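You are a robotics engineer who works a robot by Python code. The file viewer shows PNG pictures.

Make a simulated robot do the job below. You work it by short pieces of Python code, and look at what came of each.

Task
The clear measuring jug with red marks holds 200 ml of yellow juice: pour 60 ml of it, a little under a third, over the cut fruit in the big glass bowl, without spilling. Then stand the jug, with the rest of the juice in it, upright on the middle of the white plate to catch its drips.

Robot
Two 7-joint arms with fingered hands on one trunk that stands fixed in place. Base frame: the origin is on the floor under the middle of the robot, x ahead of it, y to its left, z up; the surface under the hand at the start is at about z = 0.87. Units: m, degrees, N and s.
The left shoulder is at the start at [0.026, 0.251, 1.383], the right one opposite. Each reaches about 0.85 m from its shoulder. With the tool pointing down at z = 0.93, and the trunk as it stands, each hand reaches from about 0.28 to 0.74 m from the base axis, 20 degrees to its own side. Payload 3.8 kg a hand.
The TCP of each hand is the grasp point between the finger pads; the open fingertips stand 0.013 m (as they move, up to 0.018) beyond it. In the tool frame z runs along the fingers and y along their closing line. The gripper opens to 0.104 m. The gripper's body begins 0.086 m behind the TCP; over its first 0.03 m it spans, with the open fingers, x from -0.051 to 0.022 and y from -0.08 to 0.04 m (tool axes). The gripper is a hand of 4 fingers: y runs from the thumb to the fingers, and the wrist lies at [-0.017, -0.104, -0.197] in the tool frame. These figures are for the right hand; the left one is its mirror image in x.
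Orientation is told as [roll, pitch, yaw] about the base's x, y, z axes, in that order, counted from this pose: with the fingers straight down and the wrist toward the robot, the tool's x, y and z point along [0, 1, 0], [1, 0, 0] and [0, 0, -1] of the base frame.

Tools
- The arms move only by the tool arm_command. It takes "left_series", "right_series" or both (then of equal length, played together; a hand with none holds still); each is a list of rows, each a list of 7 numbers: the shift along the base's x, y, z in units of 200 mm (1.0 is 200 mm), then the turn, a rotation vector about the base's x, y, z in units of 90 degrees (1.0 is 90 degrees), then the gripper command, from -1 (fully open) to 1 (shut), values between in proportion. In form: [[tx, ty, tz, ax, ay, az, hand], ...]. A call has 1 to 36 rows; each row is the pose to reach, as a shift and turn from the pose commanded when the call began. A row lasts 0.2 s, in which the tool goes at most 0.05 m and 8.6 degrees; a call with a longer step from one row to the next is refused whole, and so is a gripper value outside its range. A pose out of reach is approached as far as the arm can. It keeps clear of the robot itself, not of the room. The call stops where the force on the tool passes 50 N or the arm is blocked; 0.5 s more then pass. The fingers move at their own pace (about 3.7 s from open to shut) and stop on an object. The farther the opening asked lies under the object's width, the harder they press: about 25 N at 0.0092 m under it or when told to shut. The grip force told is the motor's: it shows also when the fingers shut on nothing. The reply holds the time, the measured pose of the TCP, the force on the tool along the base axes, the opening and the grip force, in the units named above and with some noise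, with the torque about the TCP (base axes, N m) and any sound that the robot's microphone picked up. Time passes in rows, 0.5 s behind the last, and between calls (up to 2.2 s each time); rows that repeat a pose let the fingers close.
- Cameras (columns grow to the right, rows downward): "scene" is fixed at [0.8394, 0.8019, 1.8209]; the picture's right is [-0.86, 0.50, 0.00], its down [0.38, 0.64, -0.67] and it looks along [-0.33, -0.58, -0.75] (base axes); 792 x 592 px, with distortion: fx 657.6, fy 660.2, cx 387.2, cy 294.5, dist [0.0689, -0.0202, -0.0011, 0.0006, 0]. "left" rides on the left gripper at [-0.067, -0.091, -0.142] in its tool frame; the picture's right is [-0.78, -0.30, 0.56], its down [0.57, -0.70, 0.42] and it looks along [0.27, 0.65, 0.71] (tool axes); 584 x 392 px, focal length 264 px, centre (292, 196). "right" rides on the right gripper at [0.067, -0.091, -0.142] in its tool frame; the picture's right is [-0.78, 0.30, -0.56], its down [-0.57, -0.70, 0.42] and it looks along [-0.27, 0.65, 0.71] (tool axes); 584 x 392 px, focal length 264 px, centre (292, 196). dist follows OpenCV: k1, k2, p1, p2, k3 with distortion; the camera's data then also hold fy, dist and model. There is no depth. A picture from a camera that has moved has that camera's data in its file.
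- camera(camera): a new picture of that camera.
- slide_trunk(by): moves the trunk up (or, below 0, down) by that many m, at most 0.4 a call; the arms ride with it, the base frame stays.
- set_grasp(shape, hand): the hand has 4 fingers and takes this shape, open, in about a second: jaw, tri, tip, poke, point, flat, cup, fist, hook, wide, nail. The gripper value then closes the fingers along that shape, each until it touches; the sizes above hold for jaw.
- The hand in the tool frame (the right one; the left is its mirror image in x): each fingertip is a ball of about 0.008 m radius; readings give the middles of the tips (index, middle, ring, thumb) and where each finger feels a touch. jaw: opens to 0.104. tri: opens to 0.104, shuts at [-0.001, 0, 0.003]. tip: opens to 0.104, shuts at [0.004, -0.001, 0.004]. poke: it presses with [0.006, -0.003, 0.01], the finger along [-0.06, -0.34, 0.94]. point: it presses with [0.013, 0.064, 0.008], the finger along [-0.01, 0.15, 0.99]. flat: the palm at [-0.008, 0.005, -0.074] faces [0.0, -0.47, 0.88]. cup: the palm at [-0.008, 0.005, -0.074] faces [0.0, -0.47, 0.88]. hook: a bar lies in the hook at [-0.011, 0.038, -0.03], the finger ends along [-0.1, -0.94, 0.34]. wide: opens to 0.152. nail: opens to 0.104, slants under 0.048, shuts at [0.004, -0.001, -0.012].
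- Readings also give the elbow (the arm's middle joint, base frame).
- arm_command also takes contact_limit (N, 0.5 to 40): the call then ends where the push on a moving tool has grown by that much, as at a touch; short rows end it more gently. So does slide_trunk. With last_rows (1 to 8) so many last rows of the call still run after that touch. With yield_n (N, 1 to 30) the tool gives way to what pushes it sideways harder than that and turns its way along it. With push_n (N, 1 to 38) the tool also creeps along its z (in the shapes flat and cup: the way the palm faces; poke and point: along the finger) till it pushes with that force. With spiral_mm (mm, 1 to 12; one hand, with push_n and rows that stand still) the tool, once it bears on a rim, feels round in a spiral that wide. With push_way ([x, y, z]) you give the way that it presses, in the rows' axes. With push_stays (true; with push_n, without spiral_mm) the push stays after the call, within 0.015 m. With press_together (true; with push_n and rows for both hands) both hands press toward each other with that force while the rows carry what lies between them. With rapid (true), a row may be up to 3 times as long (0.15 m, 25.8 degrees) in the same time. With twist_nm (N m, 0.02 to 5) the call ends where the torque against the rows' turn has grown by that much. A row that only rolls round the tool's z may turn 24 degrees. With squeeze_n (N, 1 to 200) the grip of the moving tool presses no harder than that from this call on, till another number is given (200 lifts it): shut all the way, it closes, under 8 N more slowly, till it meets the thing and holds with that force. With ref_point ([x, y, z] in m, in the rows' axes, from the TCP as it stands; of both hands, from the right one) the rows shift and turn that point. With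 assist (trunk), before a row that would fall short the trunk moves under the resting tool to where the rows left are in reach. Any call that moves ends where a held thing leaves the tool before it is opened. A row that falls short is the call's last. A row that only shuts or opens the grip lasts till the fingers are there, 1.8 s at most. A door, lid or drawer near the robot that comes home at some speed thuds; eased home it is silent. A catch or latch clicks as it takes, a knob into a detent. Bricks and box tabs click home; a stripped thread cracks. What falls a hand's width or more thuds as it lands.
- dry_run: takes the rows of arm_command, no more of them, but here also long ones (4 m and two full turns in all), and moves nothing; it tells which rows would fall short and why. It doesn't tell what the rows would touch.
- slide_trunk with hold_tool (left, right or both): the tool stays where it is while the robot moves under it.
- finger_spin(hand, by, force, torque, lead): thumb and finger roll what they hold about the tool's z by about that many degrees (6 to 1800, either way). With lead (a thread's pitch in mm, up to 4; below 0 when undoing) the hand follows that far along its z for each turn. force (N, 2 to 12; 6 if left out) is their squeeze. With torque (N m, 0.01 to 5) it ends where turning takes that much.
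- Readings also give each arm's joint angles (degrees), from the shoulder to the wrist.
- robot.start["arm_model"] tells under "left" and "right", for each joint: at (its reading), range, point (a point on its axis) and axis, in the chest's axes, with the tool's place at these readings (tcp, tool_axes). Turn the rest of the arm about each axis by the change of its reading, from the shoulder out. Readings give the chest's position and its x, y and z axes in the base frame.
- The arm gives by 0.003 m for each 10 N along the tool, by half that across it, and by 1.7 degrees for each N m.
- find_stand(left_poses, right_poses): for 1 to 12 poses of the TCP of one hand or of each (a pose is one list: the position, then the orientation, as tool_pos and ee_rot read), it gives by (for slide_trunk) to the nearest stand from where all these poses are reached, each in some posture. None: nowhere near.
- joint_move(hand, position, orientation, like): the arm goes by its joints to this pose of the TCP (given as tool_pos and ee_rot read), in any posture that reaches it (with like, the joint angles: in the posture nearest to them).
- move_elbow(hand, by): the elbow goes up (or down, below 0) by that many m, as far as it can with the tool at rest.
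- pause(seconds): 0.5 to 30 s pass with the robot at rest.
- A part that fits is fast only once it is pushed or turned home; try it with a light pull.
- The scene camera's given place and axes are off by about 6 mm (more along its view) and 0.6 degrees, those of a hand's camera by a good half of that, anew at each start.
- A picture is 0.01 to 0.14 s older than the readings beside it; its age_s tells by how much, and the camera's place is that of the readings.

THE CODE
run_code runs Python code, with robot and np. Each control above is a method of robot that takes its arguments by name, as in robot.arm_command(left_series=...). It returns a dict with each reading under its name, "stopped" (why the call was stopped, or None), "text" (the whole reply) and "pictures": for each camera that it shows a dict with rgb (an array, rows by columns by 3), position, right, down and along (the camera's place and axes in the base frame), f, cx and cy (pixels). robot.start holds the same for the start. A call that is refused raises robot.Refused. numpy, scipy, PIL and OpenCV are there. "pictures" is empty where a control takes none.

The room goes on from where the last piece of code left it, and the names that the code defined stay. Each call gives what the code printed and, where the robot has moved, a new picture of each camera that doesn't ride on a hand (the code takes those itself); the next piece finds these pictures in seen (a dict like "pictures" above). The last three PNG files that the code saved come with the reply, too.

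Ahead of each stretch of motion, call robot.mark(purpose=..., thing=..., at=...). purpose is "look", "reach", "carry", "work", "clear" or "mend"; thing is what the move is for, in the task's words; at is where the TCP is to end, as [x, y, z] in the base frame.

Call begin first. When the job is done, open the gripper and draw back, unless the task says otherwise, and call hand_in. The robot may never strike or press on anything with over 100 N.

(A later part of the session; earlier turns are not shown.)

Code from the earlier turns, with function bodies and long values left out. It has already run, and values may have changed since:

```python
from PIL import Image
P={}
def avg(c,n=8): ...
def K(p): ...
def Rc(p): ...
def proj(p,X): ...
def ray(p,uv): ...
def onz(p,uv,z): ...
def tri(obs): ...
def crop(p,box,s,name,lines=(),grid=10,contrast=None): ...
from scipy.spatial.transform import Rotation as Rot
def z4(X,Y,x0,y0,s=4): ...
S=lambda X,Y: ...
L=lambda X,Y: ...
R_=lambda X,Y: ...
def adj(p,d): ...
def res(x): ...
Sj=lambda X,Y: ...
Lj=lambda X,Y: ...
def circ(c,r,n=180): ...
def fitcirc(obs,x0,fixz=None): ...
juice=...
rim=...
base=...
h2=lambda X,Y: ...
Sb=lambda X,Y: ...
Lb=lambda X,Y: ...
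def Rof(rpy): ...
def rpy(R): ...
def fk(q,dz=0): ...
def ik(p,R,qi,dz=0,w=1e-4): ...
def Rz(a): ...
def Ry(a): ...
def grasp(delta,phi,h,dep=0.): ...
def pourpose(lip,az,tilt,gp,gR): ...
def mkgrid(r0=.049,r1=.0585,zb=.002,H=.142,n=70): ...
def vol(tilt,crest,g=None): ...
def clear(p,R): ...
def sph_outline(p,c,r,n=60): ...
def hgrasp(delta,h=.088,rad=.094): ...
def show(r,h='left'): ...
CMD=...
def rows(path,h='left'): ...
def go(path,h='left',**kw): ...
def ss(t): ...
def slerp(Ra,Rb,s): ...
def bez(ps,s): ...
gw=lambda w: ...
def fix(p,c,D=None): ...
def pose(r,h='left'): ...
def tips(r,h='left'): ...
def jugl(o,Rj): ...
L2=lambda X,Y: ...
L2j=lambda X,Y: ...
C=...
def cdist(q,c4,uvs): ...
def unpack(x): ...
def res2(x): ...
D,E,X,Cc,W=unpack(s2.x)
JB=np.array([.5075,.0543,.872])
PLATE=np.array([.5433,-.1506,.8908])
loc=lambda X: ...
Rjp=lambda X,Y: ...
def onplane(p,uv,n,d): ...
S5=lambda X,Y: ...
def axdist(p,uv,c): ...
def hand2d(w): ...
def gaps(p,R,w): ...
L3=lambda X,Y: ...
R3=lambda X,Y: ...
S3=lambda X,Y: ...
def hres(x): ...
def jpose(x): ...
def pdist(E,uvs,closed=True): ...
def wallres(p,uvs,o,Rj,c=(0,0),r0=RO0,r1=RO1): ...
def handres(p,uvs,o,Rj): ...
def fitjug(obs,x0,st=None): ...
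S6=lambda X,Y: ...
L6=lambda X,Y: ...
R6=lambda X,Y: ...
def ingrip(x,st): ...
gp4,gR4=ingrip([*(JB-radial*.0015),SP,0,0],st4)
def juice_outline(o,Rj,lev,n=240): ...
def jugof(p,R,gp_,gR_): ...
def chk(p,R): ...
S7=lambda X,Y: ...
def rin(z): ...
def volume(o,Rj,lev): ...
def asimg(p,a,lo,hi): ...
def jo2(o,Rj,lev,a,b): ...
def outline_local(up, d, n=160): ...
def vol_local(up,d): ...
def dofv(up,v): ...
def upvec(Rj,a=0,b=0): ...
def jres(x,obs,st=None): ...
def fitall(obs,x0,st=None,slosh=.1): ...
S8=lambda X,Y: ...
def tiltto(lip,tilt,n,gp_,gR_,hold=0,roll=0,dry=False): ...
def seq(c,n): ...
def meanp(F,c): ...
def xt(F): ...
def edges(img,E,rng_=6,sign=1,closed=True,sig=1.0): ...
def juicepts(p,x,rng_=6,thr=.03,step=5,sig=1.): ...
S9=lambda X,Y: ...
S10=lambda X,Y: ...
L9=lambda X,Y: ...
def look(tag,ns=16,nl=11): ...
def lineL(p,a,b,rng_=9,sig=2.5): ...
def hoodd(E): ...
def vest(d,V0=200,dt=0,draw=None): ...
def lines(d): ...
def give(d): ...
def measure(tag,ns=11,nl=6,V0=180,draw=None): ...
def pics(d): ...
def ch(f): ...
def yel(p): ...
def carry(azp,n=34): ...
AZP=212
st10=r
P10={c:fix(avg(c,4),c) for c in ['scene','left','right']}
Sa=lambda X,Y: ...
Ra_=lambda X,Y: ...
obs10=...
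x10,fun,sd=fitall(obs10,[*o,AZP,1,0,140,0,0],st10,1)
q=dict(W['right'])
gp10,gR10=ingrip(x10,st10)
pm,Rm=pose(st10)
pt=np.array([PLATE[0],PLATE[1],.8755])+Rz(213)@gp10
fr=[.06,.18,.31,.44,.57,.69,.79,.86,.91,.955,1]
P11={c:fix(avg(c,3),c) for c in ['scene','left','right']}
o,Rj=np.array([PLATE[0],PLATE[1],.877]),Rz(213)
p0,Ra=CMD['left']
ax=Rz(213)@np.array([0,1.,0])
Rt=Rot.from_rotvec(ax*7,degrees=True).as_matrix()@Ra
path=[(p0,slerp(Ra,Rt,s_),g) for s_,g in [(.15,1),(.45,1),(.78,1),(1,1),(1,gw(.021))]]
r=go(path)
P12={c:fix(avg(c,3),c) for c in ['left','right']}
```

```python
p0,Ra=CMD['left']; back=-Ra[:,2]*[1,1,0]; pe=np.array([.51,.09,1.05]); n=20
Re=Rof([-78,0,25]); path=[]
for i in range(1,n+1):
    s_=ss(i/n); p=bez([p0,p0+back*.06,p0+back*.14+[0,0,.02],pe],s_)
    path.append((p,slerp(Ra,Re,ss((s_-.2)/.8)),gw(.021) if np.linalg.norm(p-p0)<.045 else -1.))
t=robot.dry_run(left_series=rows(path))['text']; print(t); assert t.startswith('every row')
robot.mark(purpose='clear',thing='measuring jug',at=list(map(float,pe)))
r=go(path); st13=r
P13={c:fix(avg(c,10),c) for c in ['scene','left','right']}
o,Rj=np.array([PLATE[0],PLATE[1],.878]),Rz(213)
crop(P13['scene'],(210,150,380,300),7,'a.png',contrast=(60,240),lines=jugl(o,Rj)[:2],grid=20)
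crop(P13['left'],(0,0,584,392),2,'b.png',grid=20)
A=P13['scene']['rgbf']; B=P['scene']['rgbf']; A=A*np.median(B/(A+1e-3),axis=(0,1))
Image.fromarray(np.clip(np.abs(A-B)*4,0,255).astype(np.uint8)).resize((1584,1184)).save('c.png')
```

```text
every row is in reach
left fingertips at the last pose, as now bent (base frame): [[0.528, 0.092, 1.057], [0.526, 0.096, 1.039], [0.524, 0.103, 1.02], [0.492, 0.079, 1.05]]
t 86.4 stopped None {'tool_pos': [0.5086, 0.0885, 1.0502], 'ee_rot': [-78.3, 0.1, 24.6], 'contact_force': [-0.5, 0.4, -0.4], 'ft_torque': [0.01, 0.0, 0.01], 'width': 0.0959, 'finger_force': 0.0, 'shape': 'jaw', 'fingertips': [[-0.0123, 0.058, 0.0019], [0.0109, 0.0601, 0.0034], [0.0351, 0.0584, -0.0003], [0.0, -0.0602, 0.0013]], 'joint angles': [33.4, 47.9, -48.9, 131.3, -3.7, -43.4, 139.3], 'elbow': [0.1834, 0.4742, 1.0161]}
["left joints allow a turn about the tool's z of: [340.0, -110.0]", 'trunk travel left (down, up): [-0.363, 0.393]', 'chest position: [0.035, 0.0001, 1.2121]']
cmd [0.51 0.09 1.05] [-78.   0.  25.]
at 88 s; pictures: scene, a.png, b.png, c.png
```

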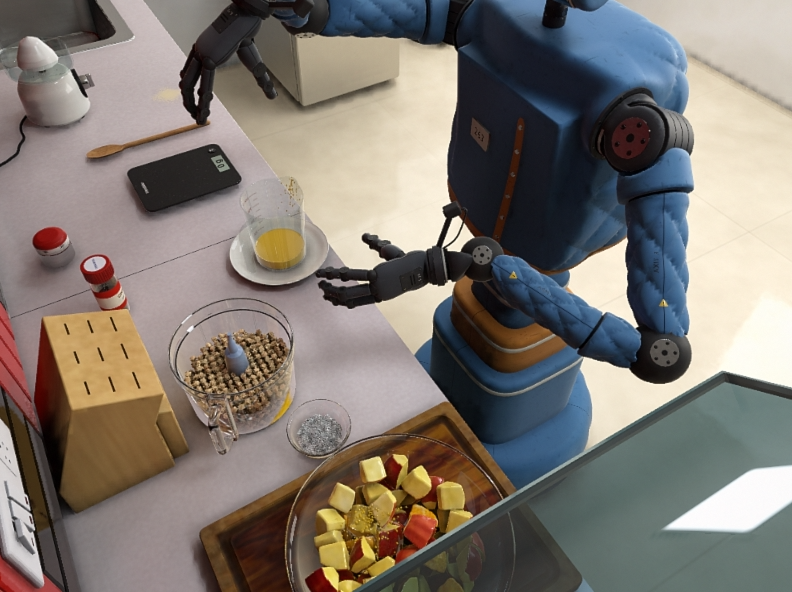

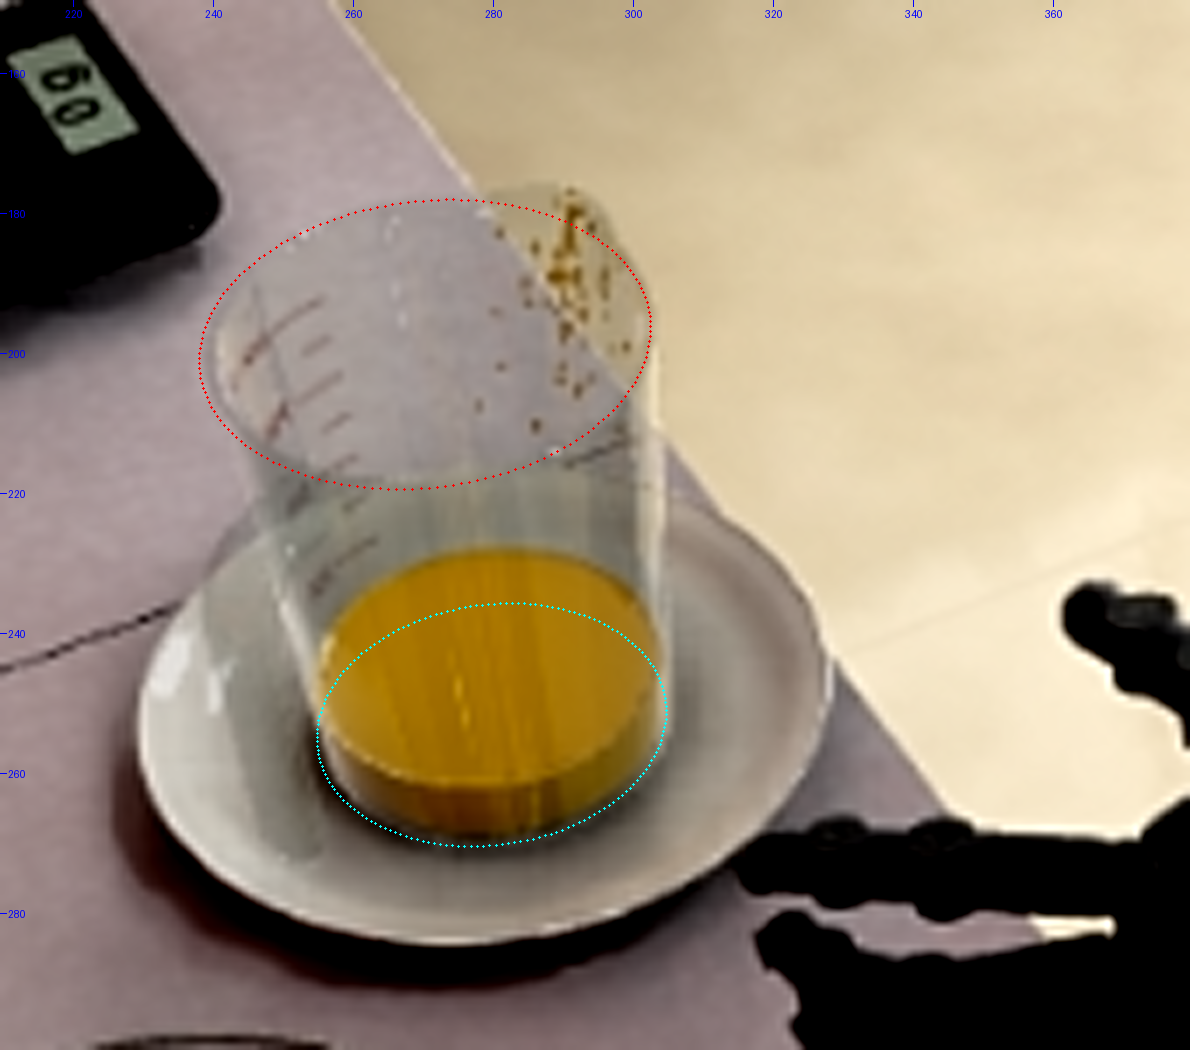

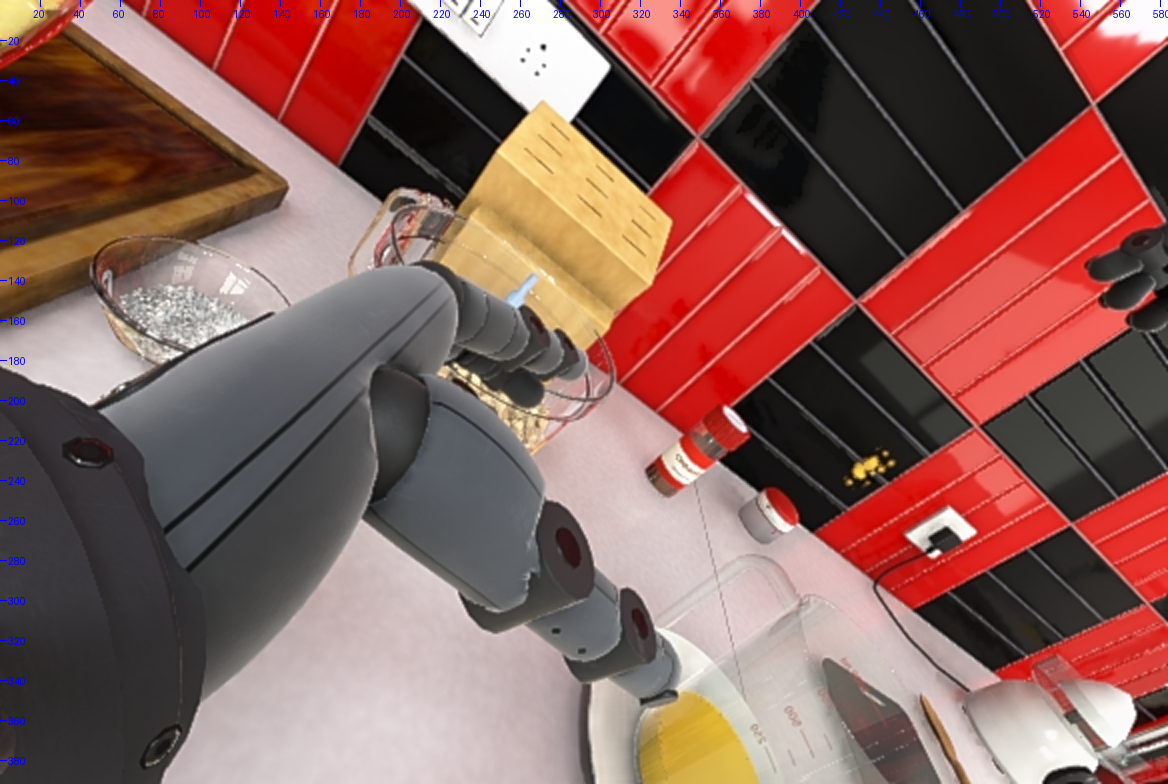

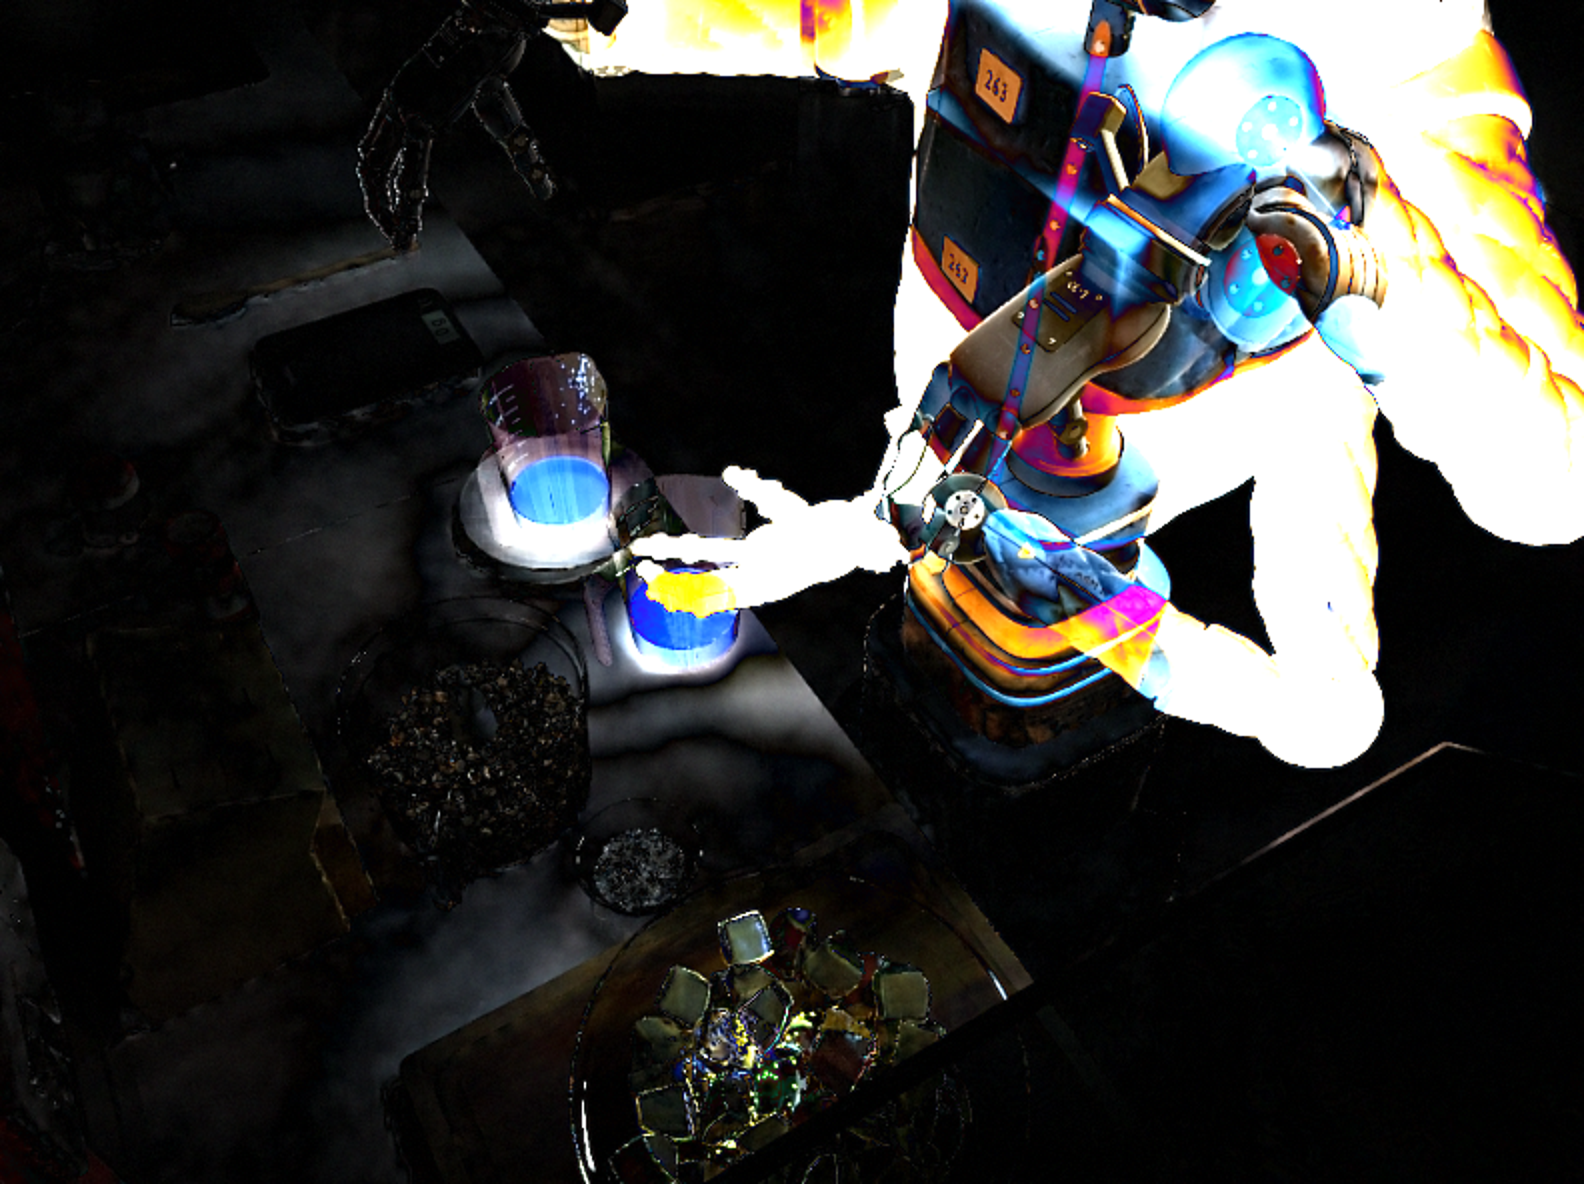

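```python
def yel(p):
    a=p['rgbf']+4; return (a[...,1]-a[...,2])/(a[...,1]+a[...,2])
obsE=[('rim',P13['scene'],[Sa(*a) for a in [(211,350),(245,275),(300,236),(392,210),(658,320),(555,450),(260,450)]],1.5),
('base',P13['scene'],[Sa(*a) for a in [(345,785),(410,828),(490,838),(570,822),(640,775)]],1.5),
('rim',P12['right'],[Ra_(*a) for a in [(372,830),(378,690),(440,565),(560,460),(690,410),(850,470),(925,590)]],1.5),
('base',P12['right'],[Ra_(*a) for a in [(311,760),(330,670),(380,600),(325,830)]],1.5),
('wall',P12['left'],[L9(*a) for a in [(230,541),(350,458),(600,281),(780,153)]],1),
('base',P12['left'],[L9(*a) for a in [(100,660),(140,610),(175,582)]],1),
('rim',P12['left'],[L9(*a) for a in [(803,150),(850,203),(940,320),(1050,485),(1085,535)]],1),
('lip',P13['scene'],Sa(570,187),3),
('juice',P13['scene'],[Sa(*a) for a in [(316,690),(345,610),(420,560),(510,546),(600,567),(655,630),(640,725),(560,773),(470,787),(380,768)]],.7),
('juice',P12['right'],[Ra_(*a) for a in [(570,511),(660,535),(715,610),(727,700),(700,800),(610,900),(490,941)]],1),
('juice',P12['left'],[L9(*a) for a in [(168,660),(205,585),(260,532),(325,514),(400,540),(455,600),(490,660)]],1)]
xE,fun,sd=fitall(obsE,[*o,213,0,0,140,0,0],None,.3); print(np.round(xE,4),np.round(sd,3),np.round(fun,1))
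L4=lambda X,Y:z4(X,Y,180,150,4)
obsS=[('rim',W['scene'],rim[0][1],1.5),('base',W['scene'],base[0][1],1.5),('rim',W['right'],rim[2][1],1.5),
('wall',W['l2'],[L2j(200,868),L2j(330,778),L2j(500,668),L2j(700,540),L2j(830,452)],1),
('base',W['l2'],C['base'][2][1],1),('rim',W['l2'],[L2j(990,365),L2j(1100,500),L2j(1240,690),L2j(1390,945)],1),
('juice',W['scene'],juice[0][1],.7),('juice',W['right'],juice[2][1],1),('juice',W['l2'],C['juice'][3][1],1),('lip',W['scene'],Sj(712,170),3)]
xS,fun,sd=fitall(obsS,[*JB,192,0,0,200,0,0],None,.3); print(np.round(xS,4),np.round(sd,3))
print('poured',xS[6]-xE[6],'off centre mm',np.linalg.norm(xE[:2]-PLATE[:2])*1000)
crop(P13['scene'],(180,330,600,592),3,'a.png',grid=0)
```

```text
[  0.5413  -0.1497   0.8803 216.033    0.1456   0.3566 129.108    0.0718
   0.1127] [0.001 0.    0.    5.203 0.298 0.347 9.876 0.295 0.271] [-0.  -0.2 -0.5 -1.1 -0.2  0.2  1.1  0.1  0.2  0.2  0.2  0.  -0.1  0.5
 -0.  -1.  -0.2 -0.8 -0.6  0.6  0.6 -0.1  0.2 -0.9 -0.9  0.2  1.1  0.7
  0.2 -0.6  0.5  1.5  1.9 -1.2 -1.5 -0.1 -0.4 -0.  -0.4 -0.1 -0.4 -0.6
 -1.2  1.6  1.   0.7  0.7 -0.8 -0.  -0.1  0.1  0.6  0.2  0.2 -1.7 -0.3
 -0.1 -0.2  0.6  0.2  0.4  0.2  0.4]
[  0.5077   0.0546   0.8722 192.8507   0.22     0.0159 196.8679   0.0039
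  -0.0564] [0.    0.001 0.001 5.089 0.292 0.444 6.946 0.25  0.267]
poured 67.75990945594299 off centre mm 2.1538824123969946
at 88 s; pictures: a.png
```

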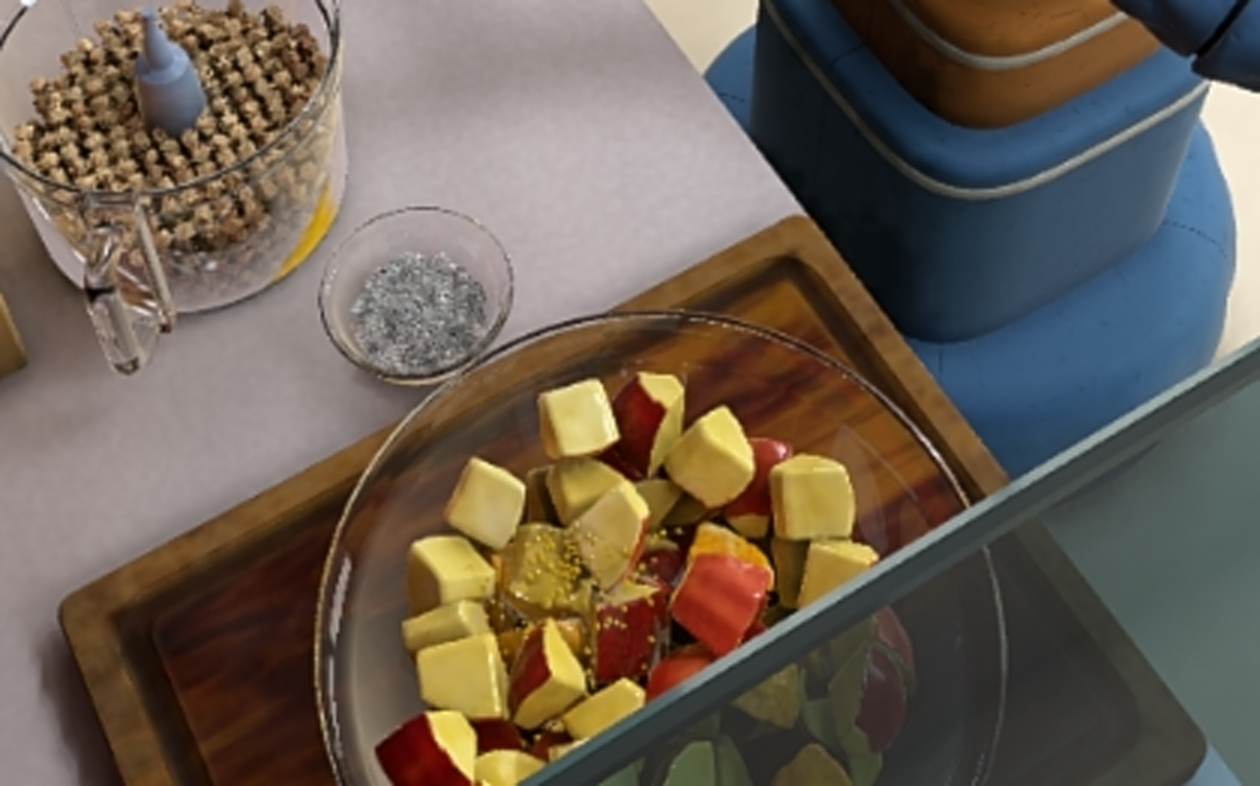

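Request:
hand_in()

```text
Handed in.
```

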